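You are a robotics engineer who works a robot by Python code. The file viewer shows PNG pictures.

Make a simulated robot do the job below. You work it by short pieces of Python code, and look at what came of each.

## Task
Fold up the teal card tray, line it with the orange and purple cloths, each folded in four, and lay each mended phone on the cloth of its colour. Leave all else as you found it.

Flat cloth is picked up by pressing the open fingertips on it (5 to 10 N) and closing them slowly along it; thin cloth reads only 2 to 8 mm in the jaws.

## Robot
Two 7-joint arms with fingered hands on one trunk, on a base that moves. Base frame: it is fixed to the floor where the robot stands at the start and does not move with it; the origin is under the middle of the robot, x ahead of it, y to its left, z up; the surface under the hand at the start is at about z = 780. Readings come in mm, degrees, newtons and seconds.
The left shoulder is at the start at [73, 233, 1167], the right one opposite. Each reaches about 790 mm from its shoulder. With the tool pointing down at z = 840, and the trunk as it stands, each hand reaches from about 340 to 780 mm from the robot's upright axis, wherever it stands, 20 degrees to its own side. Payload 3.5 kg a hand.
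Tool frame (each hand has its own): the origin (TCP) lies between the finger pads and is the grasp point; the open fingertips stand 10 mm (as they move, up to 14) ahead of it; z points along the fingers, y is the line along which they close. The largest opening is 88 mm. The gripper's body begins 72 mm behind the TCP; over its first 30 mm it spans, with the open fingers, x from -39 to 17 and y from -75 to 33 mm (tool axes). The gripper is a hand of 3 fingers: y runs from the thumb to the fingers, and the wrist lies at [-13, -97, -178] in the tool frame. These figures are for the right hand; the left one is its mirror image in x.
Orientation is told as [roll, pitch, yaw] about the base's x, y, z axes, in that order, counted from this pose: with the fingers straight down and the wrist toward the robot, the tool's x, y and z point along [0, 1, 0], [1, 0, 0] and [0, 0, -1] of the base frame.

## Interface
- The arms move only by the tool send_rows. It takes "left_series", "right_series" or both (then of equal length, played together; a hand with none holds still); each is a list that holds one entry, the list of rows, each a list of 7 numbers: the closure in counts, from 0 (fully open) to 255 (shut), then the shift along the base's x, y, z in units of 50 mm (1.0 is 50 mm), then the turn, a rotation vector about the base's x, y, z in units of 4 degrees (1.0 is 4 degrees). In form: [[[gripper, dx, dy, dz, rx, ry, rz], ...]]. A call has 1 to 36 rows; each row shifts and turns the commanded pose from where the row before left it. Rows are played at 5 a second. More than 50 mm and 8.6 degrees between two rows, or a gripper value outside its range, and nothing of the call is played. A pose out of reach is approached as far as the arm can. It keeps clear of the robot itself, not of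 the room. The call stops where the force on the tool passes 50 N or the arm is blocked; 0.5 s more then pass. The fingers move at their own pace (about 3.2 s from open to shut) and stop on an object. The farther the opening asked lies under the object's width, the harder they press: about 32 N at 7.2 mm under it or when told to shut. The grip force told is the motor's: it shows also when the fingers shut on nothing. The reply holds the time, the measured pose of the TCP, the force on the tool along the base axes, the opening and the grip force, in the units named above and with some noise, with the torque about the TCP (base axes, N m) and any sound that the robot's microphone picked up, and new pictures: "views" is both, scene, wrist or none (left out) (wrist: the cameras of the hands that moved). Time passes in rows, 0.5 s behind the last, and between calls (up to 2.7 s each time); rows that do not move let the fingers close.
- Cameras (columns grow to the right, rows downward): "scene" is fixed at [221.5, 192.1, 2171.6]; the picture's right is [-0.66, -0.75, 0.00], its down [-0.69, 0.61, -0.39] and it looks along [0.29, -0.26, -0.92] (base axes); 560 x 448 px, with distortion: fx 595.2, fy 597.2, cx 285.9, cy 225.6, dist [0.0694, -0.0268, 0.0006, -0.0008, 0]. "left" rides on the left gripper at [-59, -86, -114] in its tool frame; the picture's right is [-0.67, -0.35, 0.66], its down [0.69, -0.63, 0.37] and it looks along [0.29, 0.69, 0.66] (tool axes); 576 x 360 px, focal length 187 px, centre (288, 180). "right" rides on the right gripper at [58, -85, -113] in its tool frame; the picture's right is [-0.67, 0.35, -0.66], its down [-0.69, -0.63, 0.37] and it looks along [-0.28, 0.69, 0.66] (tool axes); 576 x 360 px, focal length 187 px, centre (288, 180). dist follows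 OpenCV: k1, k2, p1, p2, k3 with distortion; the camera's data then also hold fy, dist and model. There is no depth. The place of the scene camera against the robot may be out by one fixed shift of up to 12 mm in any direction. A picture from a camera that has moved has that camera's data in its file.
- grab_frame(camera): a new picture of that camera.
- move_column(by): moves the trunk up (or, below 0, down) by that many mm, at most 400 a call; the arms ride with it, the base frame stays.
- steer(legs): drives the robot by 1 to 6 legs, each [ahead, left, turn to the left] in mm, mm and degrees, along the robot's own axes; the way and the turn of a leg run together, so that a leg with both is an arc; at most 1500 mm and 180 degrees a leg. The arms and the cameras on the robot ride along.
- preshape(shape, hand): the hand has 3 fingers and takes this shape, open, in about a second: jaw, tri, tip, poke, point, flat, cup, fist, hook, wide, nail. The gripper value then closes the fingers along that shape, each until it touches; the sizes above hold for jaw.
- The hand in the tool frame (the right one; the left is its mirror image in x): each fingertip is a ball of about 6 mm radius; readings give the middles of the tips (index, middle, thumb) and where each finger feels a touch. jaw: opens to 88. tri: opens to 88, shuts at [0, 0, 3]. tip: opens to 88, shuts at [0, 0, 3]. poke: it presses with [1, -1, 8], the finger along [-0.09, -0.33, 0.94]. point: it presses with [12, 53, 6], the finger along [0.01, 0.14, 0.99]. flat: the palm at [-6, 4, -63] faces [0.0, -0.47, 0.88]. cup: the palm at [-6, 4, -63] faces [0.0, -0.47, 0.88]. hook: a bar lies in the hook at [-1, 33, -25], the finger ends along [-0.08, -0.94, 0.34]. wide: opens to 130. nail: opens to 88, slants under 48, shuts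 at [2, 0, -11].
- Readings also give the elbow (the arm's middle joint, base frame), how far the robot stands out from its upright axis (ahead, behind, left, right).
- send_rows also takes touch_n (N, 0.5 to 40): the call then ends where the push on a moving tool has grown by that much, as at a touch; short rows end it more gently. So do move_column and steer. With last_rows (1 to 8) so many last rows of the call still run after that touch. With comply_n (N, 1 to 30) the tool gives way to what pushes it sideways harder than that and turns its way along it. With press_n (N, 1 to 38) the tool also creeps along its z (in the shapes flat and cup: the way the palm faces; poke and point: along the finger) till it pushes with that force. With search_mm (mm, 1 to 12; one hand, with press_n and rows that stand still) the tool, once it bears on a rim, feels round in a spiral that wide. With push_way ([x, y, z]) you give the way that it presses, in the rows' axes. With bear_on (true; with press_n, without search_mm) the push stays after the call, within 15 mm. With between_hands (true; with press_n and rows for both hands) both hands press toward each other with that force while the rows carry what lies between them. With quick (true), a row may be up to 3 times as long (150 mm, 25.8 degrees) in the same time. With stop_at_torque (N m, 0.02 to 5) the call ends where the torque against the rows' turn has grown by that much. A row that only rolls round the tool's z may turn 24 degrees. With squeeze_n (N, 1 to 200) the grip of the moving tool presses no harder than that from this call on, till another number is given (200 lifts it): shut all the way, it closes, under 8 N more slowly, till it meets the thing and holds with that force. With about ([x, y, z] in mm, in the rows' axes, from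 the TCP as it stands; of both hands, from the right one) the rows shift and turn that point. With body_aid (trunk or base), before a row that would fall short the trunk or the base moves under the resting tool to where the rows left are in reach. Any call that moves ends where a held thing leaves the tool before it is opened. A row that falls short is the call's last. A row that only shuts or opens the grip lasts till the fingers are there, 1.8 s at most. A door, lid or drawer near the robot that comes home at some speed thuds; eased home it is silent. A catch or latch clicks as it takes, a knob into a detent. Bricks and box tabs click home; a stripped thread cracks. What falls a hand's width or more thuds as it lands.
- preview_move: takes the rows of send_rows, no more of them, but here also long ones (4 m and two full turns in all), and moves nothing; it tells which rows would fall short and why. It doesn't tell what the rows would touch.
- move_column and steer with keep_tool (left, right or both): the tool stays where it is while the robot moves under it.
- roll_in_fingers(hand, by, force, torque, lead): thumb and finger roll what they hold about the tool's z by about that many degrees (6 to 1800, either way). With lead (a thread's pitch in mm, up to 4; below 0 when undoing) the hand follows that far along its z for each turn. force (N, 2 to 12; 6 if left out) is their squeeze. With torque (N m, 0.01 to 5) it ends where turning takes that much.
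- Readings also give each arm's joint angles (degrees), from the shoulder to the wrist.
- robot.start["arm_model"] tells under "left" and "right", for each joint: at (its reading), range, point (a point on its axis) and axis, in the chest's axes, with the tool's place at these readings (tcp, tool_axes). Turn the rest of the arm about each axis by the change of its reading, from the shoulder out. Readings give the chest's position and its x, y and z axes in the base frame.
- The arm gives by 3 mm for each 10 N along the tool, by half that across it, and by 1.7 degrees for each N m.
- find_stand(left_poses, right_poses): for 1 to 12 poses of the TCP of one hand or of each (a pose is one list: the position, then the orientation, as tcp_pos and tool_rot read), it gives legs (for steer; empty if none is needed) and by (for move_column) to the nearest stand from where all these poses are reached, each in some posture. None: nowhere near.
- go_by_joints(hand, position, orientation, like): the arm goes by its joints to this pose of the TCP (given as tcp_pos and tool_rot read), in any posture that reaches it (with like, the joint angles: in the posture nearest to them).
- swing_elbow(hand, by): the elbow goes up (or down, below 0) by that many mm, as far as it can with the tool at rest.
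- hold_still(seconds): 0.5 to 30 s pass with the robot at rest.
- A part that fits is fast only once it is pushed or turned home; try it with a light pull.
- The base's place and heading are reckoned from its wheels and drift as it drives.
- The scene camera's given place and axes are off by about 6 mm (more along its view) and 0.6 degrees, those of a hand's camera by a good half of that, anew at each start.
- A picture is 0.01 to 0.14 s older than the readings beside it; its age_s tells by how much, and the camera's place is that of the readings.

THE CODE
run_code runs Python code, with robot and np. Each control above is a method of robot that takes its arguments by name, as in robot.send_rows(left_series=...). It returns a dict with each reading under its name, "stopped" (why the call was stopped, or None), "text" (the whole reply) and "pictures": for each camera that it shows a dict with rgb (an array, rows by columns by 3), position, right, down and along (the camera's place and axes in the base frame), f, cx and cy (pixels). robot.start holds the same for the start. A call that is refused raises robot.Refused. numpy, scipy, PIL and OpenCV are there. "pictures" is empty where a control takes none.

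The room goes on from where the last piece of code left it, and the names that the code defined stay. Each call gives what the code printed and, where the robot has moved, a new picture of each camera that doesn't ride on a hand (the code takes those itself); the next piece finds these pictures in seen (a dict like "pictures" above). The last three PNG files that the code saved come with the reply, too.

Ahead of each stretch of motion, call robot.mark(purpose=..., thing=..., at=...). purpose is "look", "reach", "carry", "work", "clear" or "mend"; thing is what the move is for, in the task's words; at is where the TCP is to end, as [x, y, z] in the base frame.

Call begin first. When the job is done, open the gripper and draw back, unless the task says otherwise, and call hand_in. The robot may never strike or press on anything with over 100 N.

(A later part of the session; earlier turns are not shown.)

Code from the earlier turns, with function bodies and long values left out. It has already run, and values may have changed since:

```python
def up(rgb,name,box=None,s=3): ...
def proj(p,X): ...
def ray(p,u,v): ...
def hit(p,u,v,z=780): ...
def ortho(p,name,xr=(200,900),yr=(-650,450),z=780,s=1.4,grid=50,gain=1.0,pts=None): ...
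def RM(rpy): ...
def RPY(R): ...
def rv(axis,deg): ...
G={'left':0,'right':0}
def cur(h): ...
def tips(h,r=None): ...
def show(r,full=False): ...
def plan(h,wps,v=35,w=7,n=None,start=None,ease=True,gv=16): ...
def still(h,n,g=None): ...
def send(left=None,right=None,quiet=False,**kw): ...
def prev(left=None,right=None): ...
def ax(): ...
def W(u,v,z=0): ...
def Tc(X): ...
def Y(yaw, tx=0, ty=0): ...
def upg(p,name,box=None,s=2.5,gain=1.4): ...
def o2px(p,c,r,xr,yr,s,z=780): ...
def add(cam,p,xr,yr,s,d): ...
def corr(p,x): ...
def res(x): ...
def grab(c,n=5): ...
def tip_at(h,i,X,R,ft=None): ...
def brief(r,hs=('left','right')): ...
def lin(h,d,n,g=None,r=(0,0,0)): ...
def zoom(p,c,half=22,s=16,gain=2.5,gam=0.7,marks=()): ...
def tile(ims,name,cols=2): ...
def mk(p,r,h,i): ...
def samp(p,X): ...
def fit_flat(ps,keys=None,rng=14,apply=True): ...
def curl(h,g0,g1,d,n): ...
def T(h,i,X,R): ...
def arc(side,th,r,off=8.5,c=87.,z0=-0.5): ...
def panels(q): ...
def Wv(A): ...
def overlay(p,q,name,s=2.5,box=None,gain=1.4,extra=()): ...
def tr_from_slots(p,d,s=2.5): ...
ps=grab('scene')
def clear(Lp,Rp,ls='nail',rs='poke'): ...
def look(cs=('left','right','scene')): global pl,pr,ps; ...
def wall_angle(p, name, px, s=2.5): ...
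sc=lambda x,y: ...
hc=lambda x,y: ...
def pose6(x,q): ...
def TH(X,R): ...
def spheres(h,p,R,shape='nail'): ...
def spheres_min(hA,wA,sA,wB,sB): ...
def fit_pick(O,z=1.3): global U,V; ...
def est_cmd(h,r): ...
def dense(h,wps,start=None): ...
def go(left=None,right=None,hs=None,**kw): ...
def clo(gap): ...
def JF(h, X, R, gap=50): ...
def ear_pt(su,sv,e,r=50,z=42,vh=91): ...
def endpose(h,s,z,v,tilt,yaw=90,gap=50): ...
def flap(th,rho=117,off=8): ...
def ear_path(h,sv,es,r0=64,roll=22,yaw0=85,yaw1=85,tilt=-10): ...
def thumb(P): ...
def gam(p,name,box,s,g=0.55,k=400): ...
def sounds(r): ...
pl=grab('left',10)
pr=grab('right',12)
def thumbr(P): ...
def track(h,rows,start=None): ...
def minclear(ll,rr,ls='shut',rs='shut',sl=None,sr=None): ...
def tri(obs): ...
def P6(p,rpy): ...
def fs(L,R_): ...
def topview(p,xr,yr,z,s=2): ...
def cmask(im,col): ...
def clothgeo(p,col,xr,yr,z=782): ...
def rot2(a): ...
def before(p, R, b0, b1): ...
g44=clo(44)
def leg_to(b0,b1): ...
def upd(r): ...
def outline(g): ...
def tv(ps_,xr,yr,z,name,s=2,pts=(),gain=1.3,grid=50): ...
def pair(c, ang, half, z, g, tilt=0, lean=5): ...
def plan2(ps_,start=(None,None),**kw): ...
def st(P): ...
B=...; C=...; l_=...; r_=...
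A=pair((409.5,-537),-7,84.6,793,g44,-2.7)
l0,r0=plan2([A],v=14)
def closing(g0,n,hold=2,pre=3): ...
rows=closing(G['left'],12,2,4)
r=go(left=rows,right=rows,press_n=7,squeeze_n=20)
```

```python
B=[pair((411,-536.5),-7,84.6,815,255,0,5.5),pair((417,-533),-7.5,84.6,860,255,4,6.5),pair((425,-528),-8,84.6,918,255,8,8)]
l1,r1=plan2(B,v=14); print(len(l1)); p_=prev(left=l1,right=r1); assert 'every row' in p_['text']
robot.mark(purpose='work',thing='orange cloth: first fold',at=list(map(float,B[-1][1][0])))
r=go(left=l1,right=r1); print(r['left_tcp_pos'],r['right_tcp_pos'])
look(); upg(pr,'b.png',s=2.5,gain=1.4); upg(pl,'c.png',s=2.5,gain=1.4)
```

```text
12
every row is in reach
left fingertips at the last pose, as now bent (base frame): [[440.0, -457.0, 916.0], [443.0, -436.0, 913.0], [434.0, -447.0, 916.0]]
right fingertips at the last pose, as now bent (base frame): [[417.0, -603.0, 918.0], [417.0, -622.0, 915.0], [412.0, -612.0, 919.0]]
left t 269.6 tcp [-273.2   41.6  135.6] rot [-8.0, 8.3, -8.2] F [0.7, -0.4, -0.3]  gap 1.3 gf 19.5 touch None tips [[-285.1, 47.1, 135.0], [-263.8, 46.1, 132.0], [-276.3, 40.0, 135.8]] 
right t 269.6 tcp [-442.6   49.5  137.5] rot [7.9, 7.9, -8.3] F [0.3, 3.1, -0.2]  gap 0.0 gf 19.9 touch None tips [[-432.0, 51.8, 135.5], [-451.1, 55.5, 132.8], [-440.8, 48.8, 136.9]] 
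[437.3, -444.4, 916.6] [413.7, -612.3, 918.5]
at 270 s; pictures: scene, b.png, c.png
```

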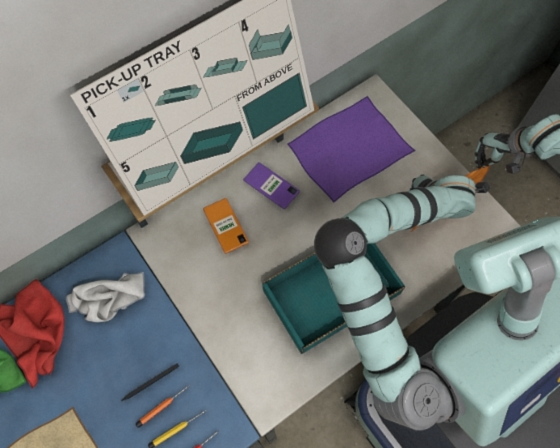

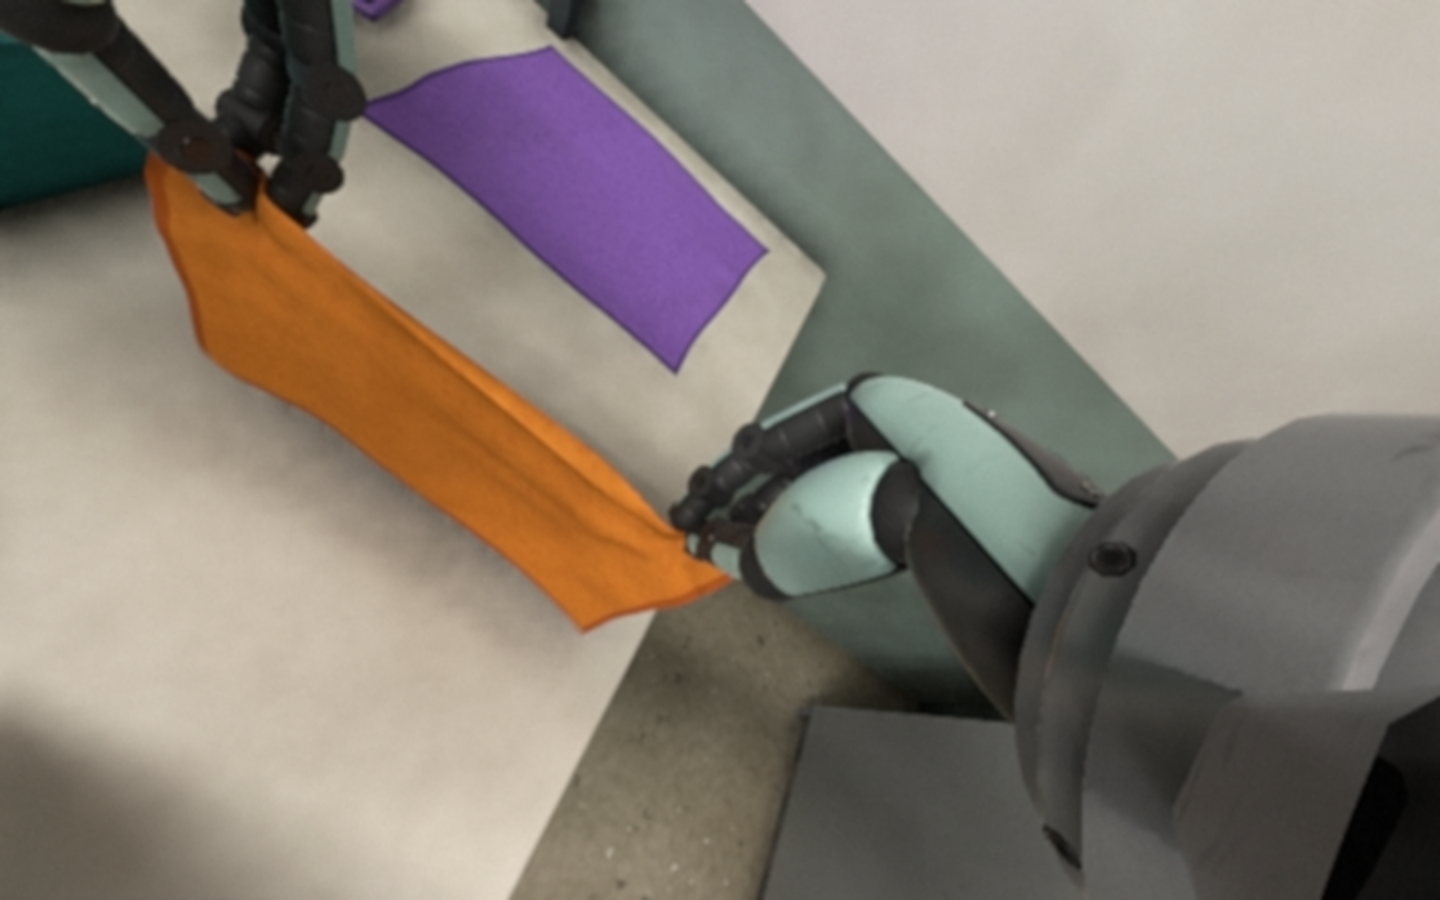

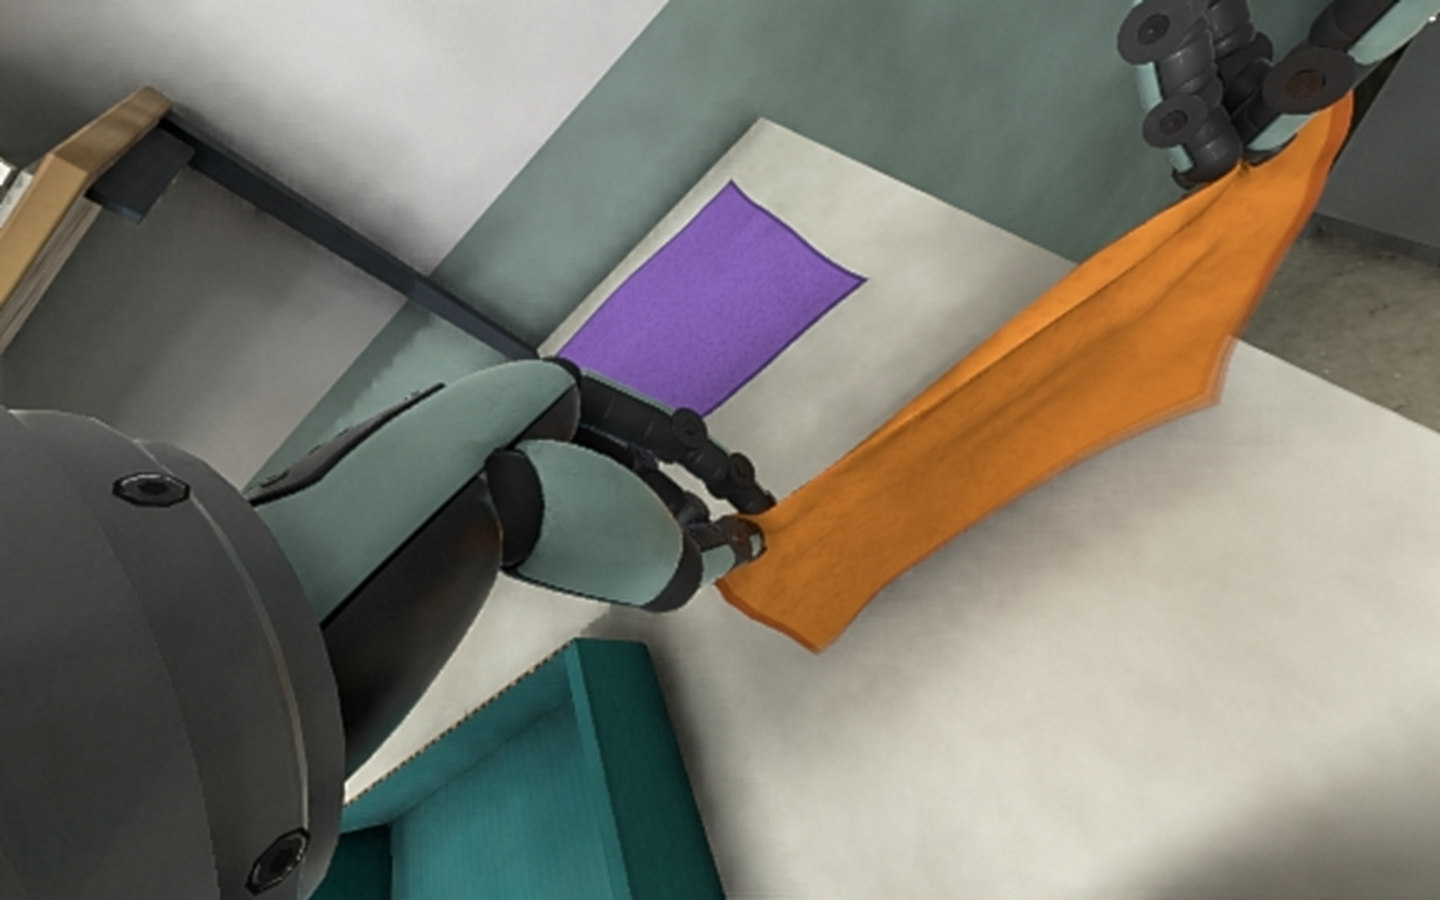

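```python
print(tri([(pr,hc(203,348)),(pl,hc(820,652))])); print(tri([(pr,hc(585,630)),(pl,hc(1220,400))])); print(tri([(pr,hc(400,465)),(pl,hc(1010,490))]))
upg(ps,'a.png',box=(380,110,560,260),s=6,gain=1.0)
```

```text
(array([ 418.9, -419.4,  823.1]), [array([-1.8,  0.9]), array([-0.7, -1.4])])
(array([ 389. , -613.3,  798.1]), [array([-1.2,  1.4]), array([-1.7, -1.5])])
(array([ 399.7, -515. ,  879.6]), [array([ 0.5, -0.5]), array([0.5, 0.6])])
at 270 s; pictures: a.png
```

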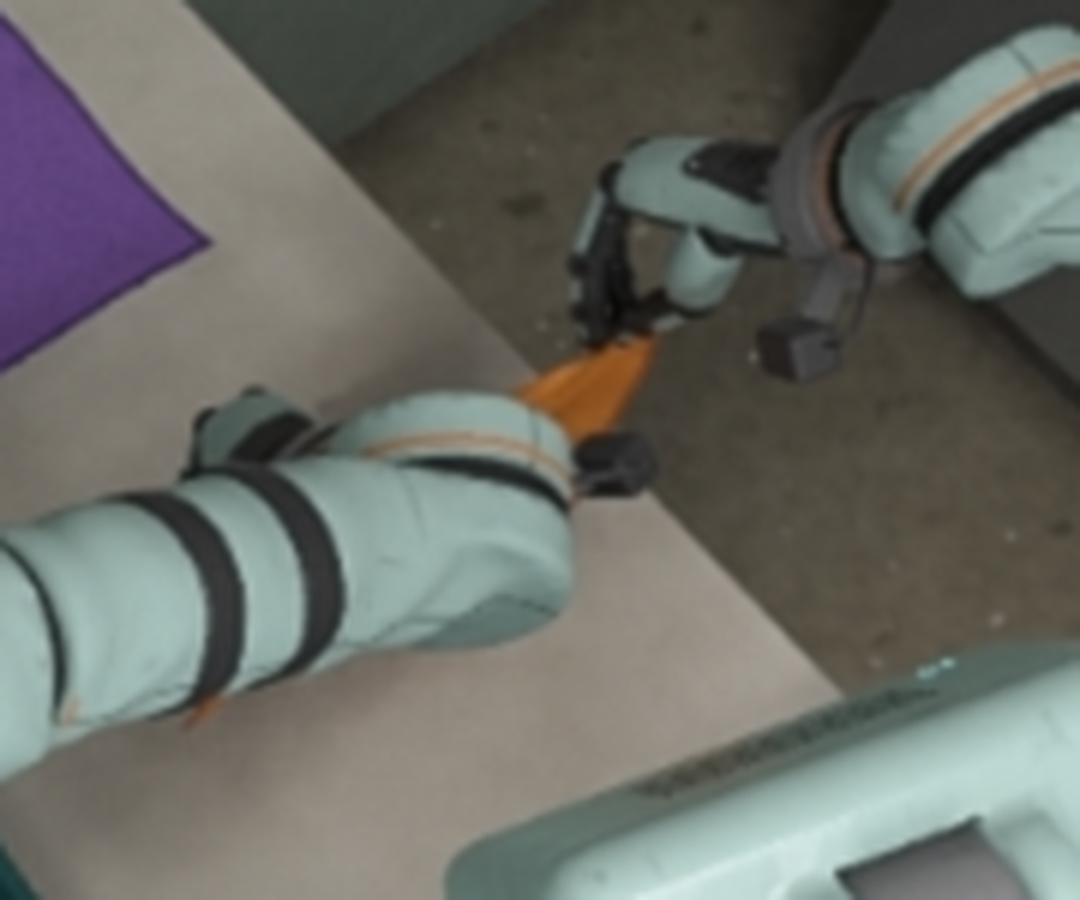

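```python
C=[pair((440,-528),-8,84.6,897,255,9,8),pair((474,-530),-8,84.6,860,255,12,7),pair((514,-534),-8,84.6,822,255,17,6),pair((546,-538),-8,84.6,796,255,22,5)]
l2,r2=plan2(C,v=13); print(len(l2)); p_=prev(left=l2,right=r2); assert 'every row' in p_['text']
robot.mark(purpose='work',thing='orange cloth: first fold',at=list(map(float,C[-1][1][0])))
r=go(left=l2,right=r2); print(r['left_tcp_pos'],r['right_tcp_pos'])
look(); upg(pr,'b.png',s=2.5,gain=1.4); upg(pl,'c.png',s=2.5,gain=1.4); tv([pl,pr,ps],(360,620),(-680,-390),783,'a.png',1.8)
```

```text
16
every row is in reach
left fingertips at the last pose, as now bent (base frame): [[561.0, -467.0, 792.0], [563.0, -446.0, 790.0], [555.0, -457.0, 795.0]]
right fingertips at the last pose, as now bent (base frame): [[538.0, -613.0, 794.0], [537.0, -632.0, 791.0], [534.0, -621.0, 796.0]]
left t 275.1 tcp [-260.6  162.3   13.6] rot [-5.1, 22.4, -8.0] F [-2.4, -2.0, 0.9]  gap 1.3 gf 20.0 touch None tips [[-272.8, 166.1, 9.7], [-251.1, 165.8, 9.3], [-263.7, 160.7, 14.1]] 
right t 275.1 tcp [-430.   169.7   15.6] rot [4.6, 22.1, -8.0] F [1.7, 2.8, -0.6]  gap 0.0 gf 20.0 touch None tips [[-420.2, 171.0, 13.8], [-438.7, 174.6, 10.2], [-429.0, 170.2, 15.9]] 
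[558.2, -454.4, 794.6] [534.1, -622.2, 796.6]
at 275 s; pictures: scene, b.png, c.png, a.png
```

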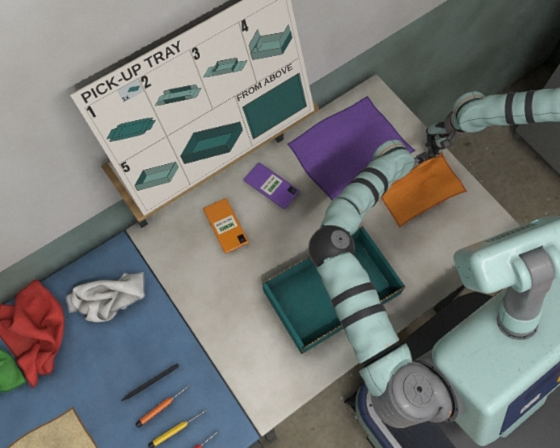

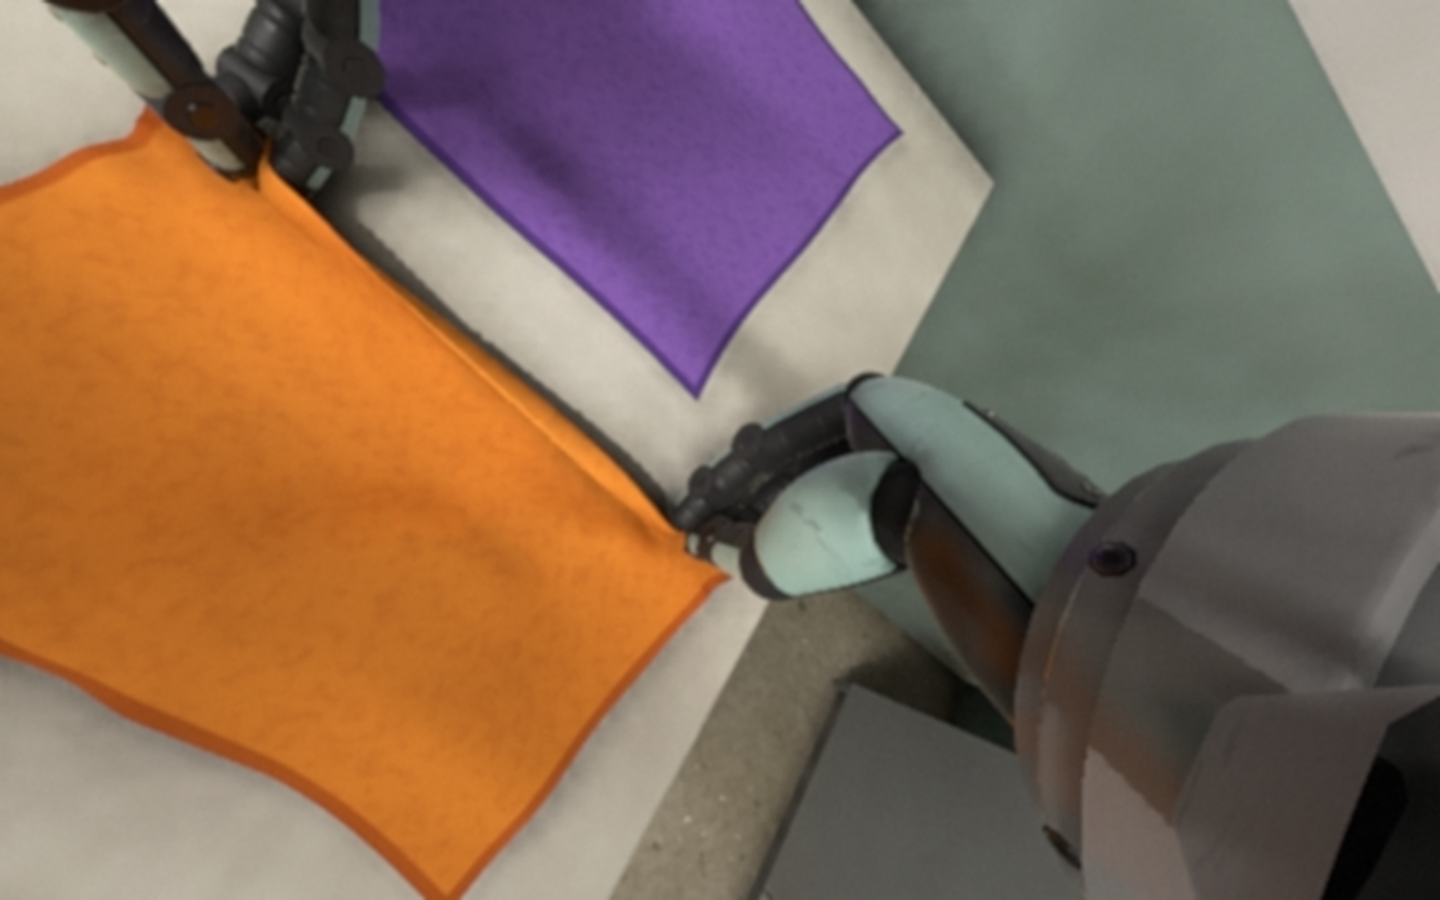

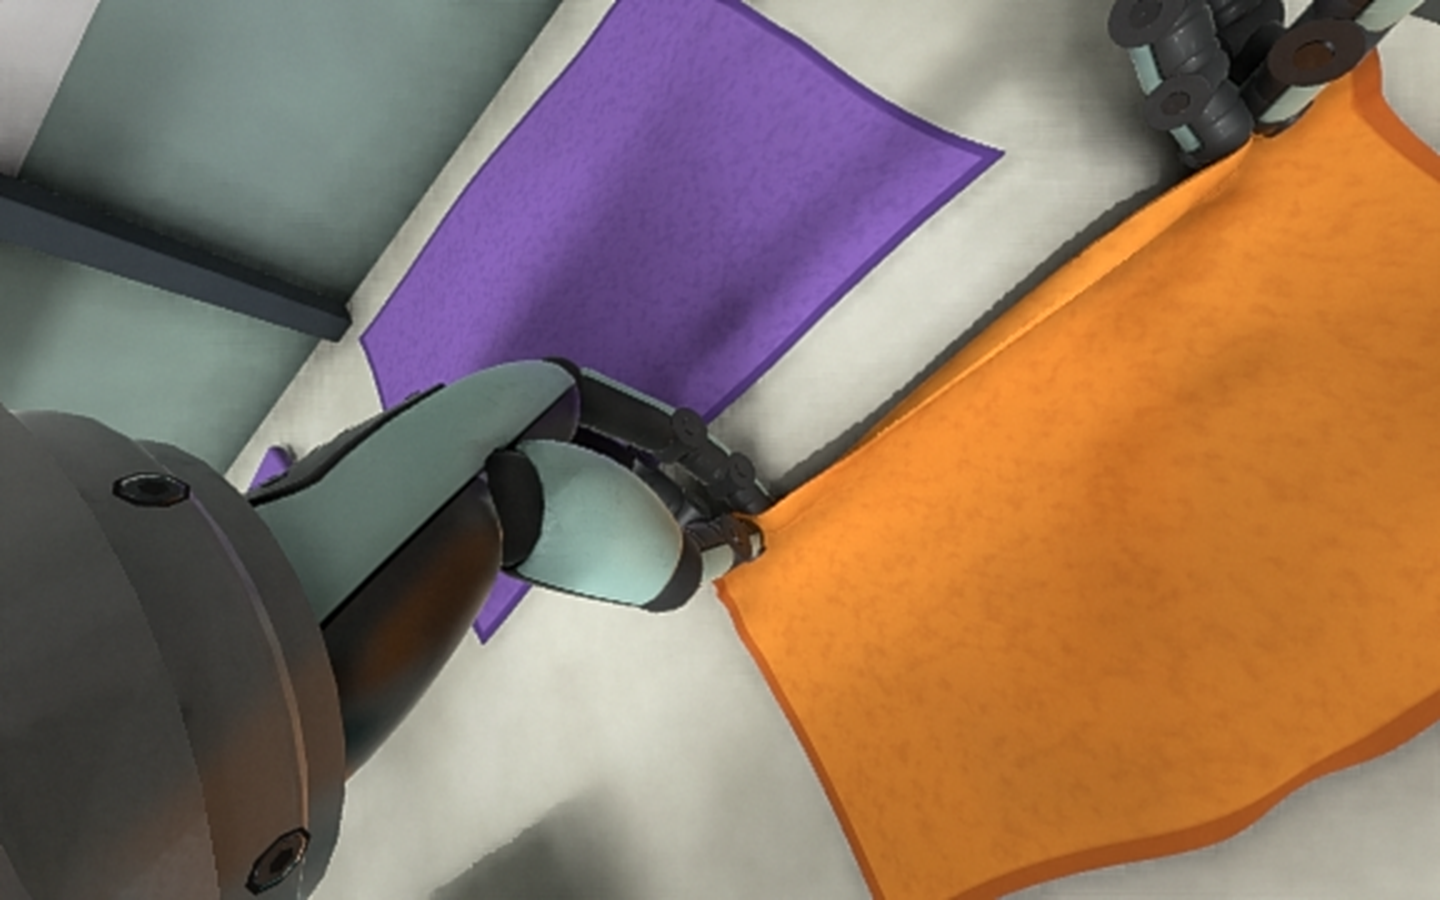

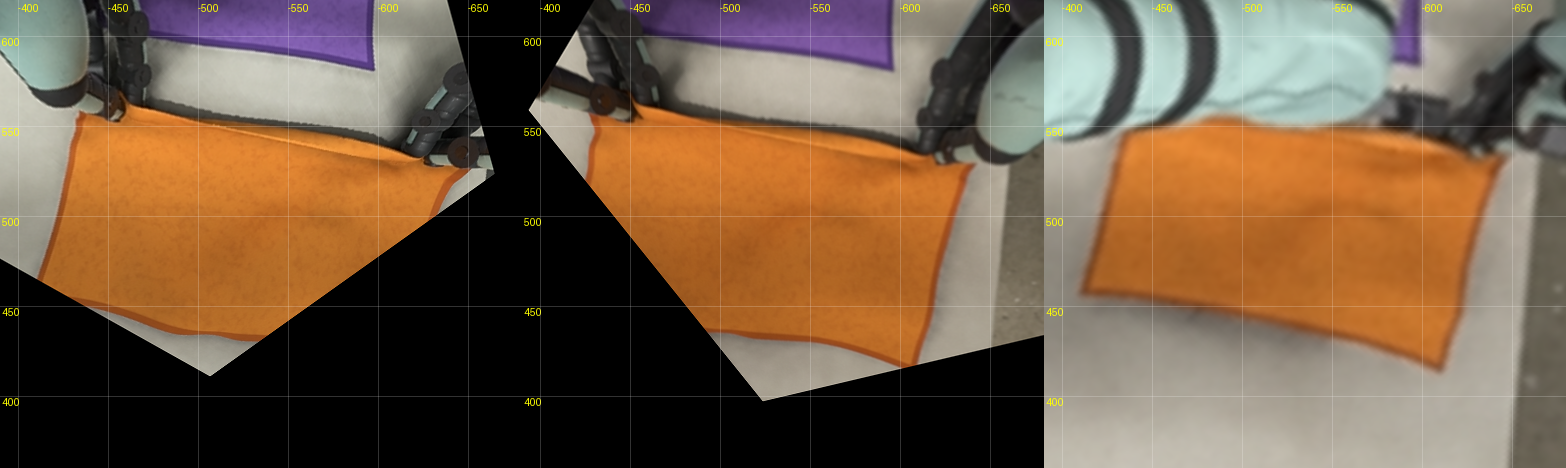

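```python
ps=grab('scene',12); upg(ps,'a.png',box=(370,130,490,240),s=9,gain=1.2)
pl=grab('left',6); pr=grab('right',8)
upg(pl,'b.png',box=(280,200,576,360),s=5,gain=1.5); upg(pr,'c.png',box=(0,200,320,360),s=4.5,gain=1.5)
```

```text
at 275 s; pictures: a.png, b.png, c.png
```

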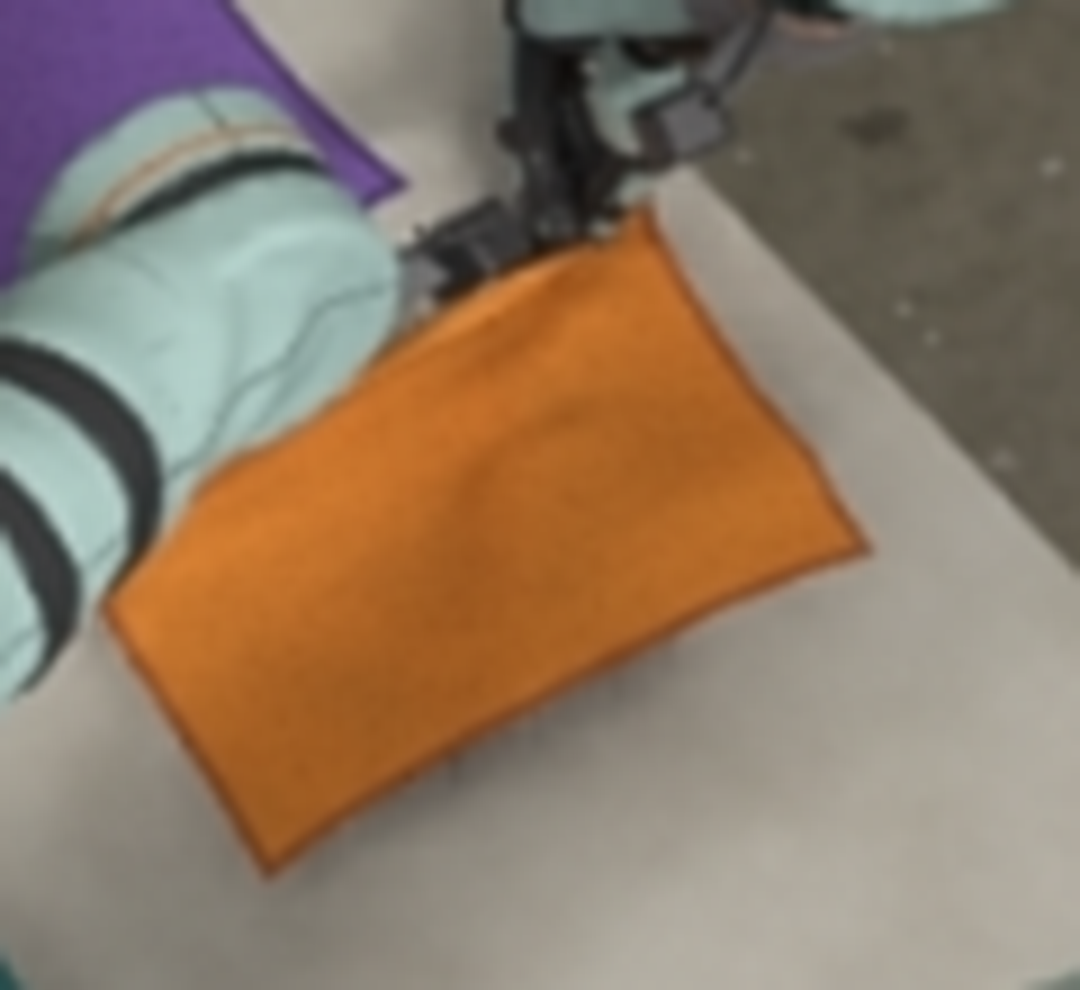

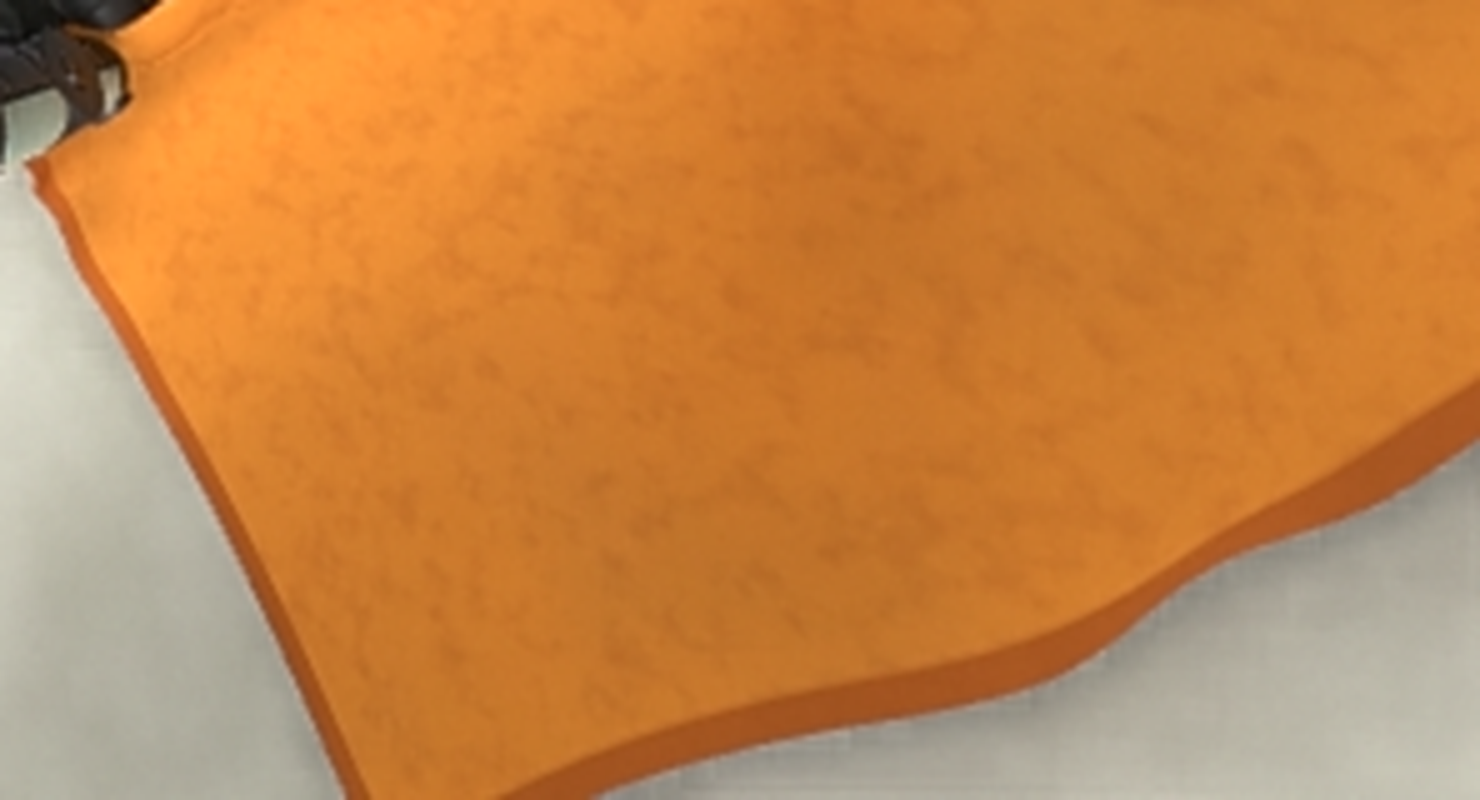

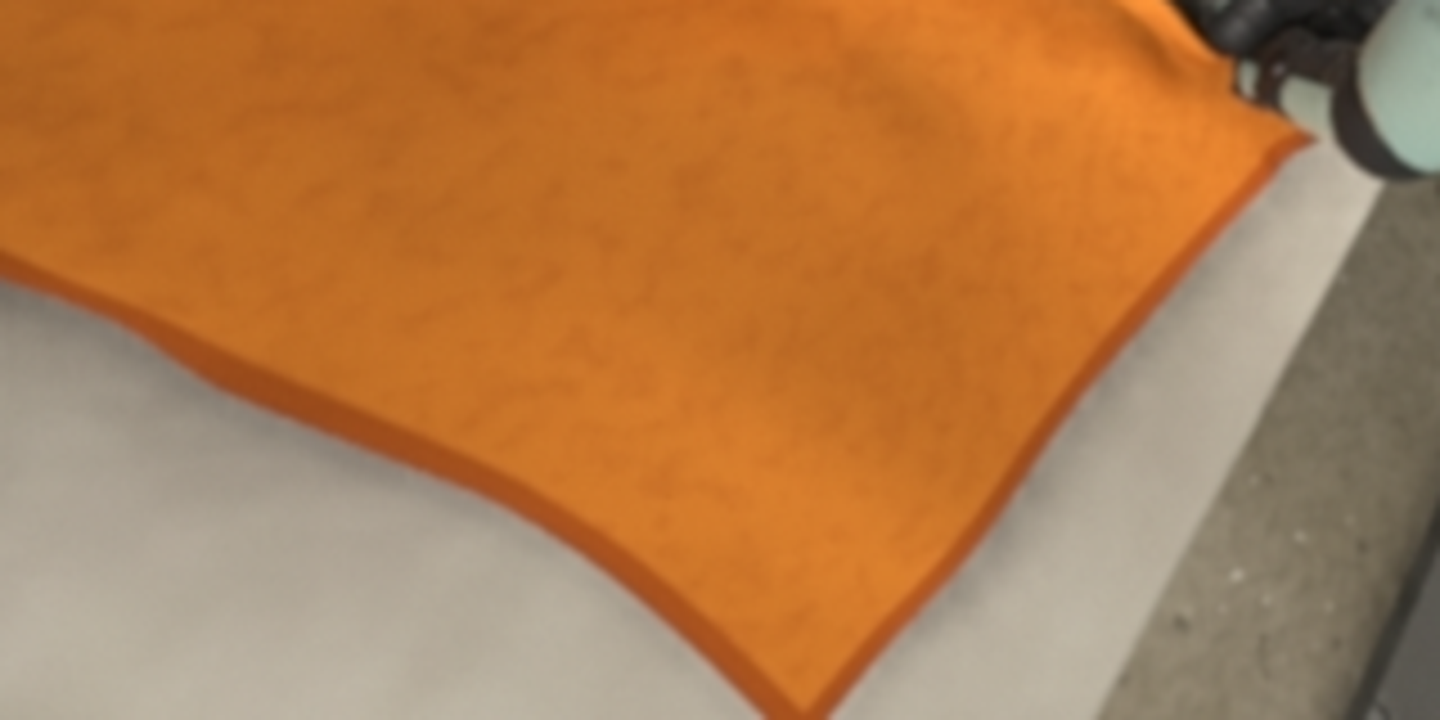

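```python
def pv(l_,r_): return robot.preview_move(left_series=[l_],right_series=[r_])['text'].split('\n')[0][:170]
for x1,y1,z1,tl,ln in[(430,-528,960,15,8),(400,-528,955,22,8),(380,-528,950,25,10),(360,-528,945,30,10),(380,-500,950,28,12)]:
    B=[pair((525,-536),-8,84.6,860,255,22,6),pair((480,-532),-8,84.6,940,255,22,7),pair((x1+20,y1),-8,84.6,z1+5,255,tl,ln),pair((x1,y1),-8,84.6,z1-5,255,tl,ln)]
    C=[pair((x1+60,y1-3),-8,84.6,905,255,tl,ln),pair((490,-532),-8,84.6,850,255,22,6),pair((546,-538),-8,84.6,796,255,22,5)]
    l_,r_=plan2(B+C,v=20,gv=255); print(x1,y1,z1,tl,ln,pv(l_,r_))
```

```text
430 -528 960 15 8 every row is in reach
400 -528 955 22 8 every row is in reach
380 -528 950 25 10 every row is in reach
360 -528 945 30 10 every row is in reach
380 -500 950 28 12 every row is in reach
at 275 s; pictures: scene
```

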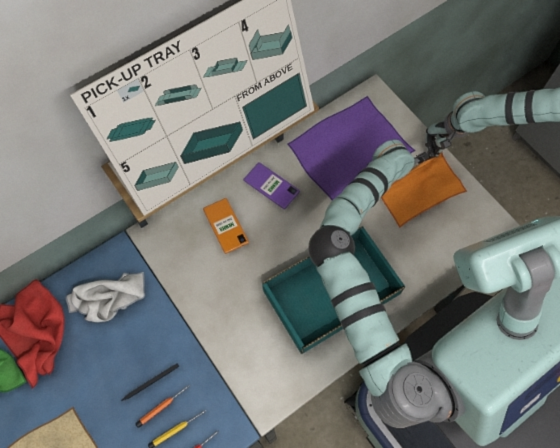

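```python
B=[pair((525,-536),-8,84.6,850,255,22,6),pair((480,-532),-8,84.6,935,255,24,7),pair((420,-526),-8,84.6,962,255,28,9),pair((365,-520),-8,84.6,955,255,31,10)]
l1,r1=plan2(B,v=16); print(len(l1)); t_=pv(l1,r1); print(t_); assert 'every row' in t_
robot.mark(purpose='mend',thing='orange cloth: free the tucked layer',at=list(map(float,B[-1][1][0])))
r=go(left=l1,right=r1); print(r['left_tcp_pos'],r['right_tcp_pos'])
look(); upg(pr,'b.png',s=2.5,gain=1.4); upg(pl,'c.png',s=2.5,gain=1.4); upg(ps,'a.png',box=(380,110,560,290),s=5,gain=1.0)
```

```text
20
every row is in reach
left t 279.6 tcp [-276.9  -18.9  172.2] rot [-10.1, 31.4, -8.0] F [2.3, -2.7, 0.6]  gap 1.3 gf 19.3 touch None tips [[-289.2, -15.2, 168.8], [-267.7, -16.5, 166.7], [-280.0, -20.3, 173.2]] 
right t 279.6 tcp [-445.7  -11.   174.5] rot [9.5, 31.2, -8.4] F [2.2, 2.1, -1.2]  gap 0.0 gf 20.3 touch None tips [[-435.9, -9.6, 173.1], [-454.2, -7.5, 167.8], [-444.8, -10.4, 174.8]] 
[377.1, -436.8, 953.2] [353.6, -604.2, 955.5]
at 280 s; pictures: scene, b.png, c.png, a.png
```

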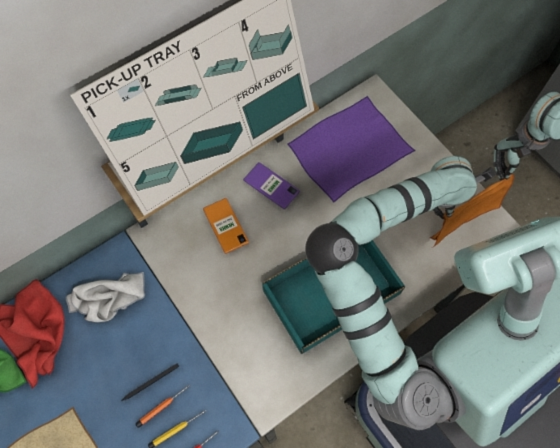

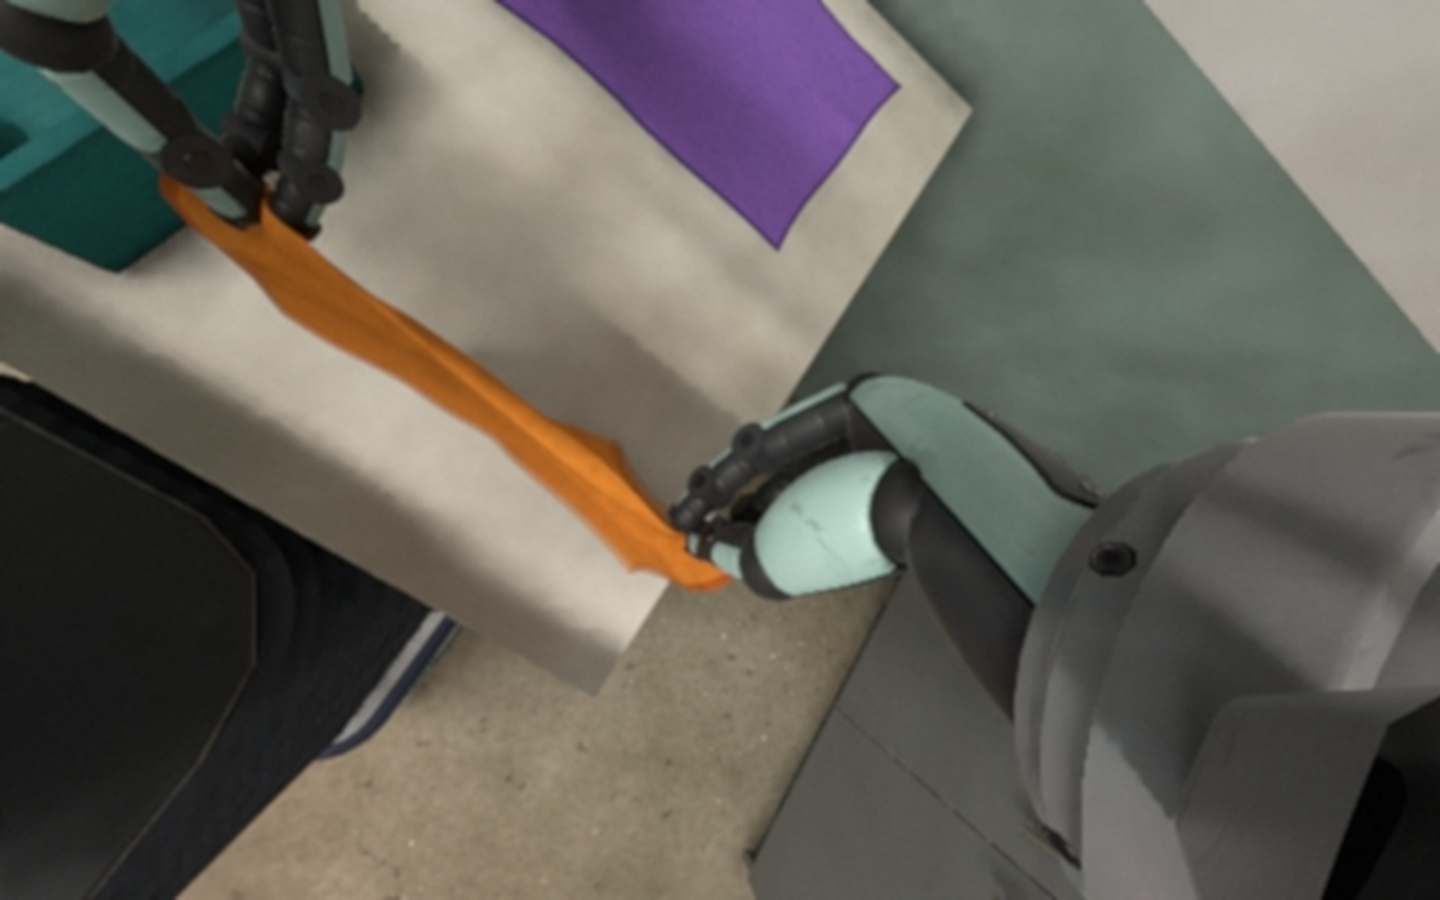

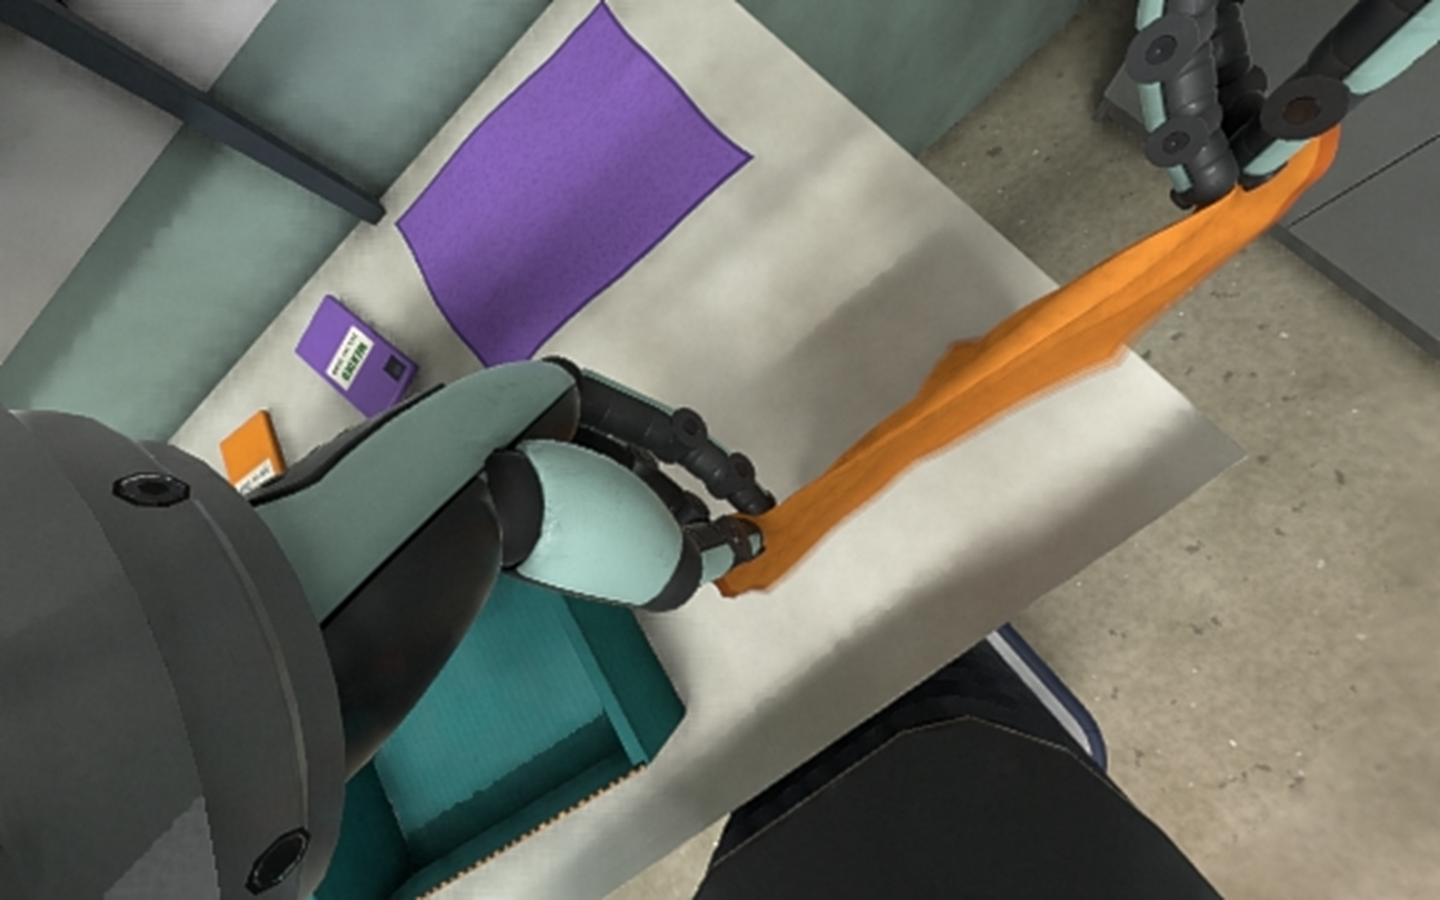

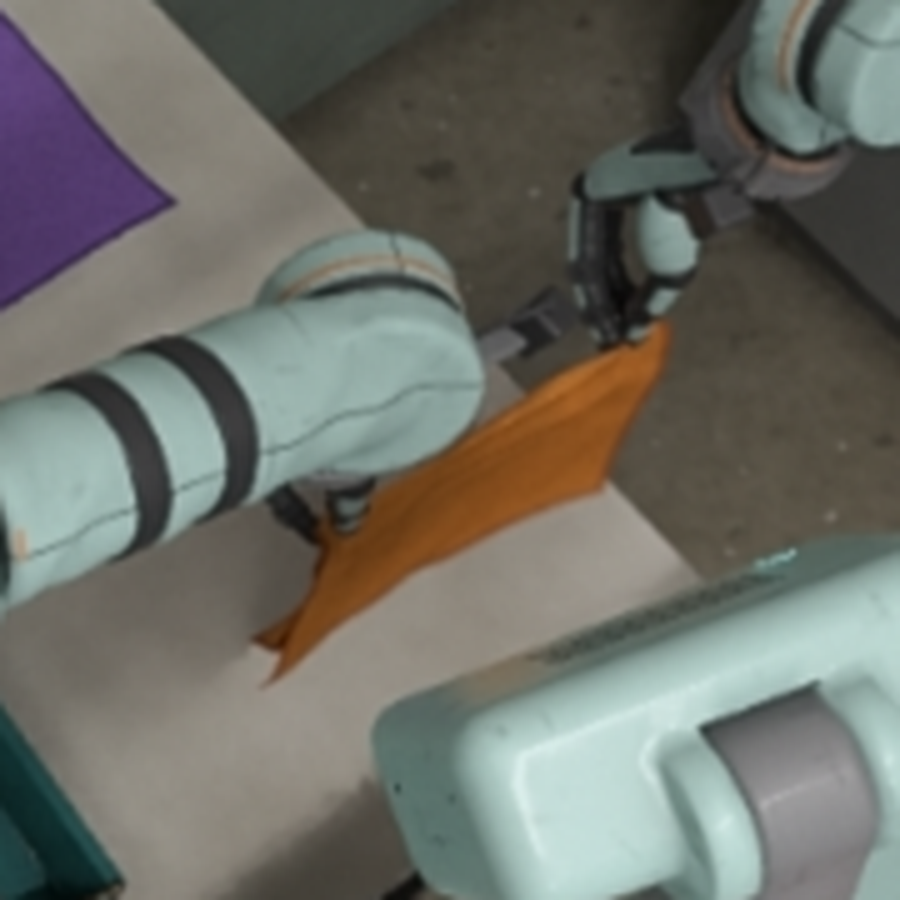

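```python
s5=lambda x,y:(380+x/5,110+y/5)
print('far R',tri([(pr,hc(617,441)),(pl,hc(952,345))]))
print('near R',tri([(pr,hc(632,570)),(pl,hc(1120,360)),(ps,s5(605,488))]))
print('near L',tri([(pr,hc(290,315)),(pl,hc(765,592)),(ps,s5(265,688))]))
for z in(800,820,840,860): print(z,hit(ps,*s5(252,638),z))
```

```text
far R (array([ 380.8, -561.8,  839.7]), [array([-0.3,  0.3]), array([-0.3, -0.4])])
near R (array([ 320.8, -604.8,  840. ]), [array([-0.5,  0.7]), array([ 0.6, -1.2]), array([-0.5,  0.2])])
near L (array([ 356.8, -402.8,  850.9]), [array([ 0.1, -0.1]), array([0.1, 0.1]), array([-0., -0.])])
800 [ 384.1 -440.   800. ]
820 [ 381.7 -430.8  820. ]
840 [ 379.3 -421.7  840. ]
860 [ 376.9 -412.5  860. ]
at 280 s; pictures: none, as the robot has not moved
```

```python
C=[pair((360,-516),-8,84.6,928,255,32,10),pair((382,-514),-8,84.6,909,255,32,9),pair((460,-520),-8,84.6,889,255,30,7),pair((500,-524),-8,84.6,859,255,27,6),pair((529,-527),-8,84.6,826,255,24,5),pair((547,-529),-8,84.6,796,255,22,5)]
l2,r2=plan2(C,v=14); print(len(l2)); t_=pv(l2,r2); print(t_); assert 'every row' in t_
robot.mark(purpose='work',thing='orange cloth: first fold',at=list(map(float,C[-1][1][0])))
r=go(left=l2,right=r2); print(r['left_tcp_pos'],r['right_tcp_pos'])
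look(); upg(ps,'c.png',box=(370,130,490,240),s=8,gain=1.2); upg(pr,'b.png',s=2,gain=1.4); tv([pl,pr,ps],(360,620),(-680,-390),783,'a.png',1.8)
```

```text
22
every row is in reach
left t 285.9 tcp [-251.7  161.9   13.3] rot [-5.0, 22.2, -8.2] F [0.4, -1.2, 2.0]  gap 1.3 gf 20.0 touch None tips [[-263.9, 165.7, 9.4], [-242.3, 165.5, 9.1], [-254.8, 160.3, 13.8]] 
right t 285.9 tcp [-420.7  169.7   15.3] rot [4.9, 22.0, -8.0] F [1.1, 3.4, 1.3]  gap 0.0 gf 20.2 touch None tips [[-410.9, 171.0, 13.5], [-429.5, 174.6, 9.8], [-419.7, 170.2, 15.6]] 
[559.5, -445.6, 794.3] [535.8, -613.1, 796.3]
at 286 s; pictures: scene, c.png, b.png, a.png
```

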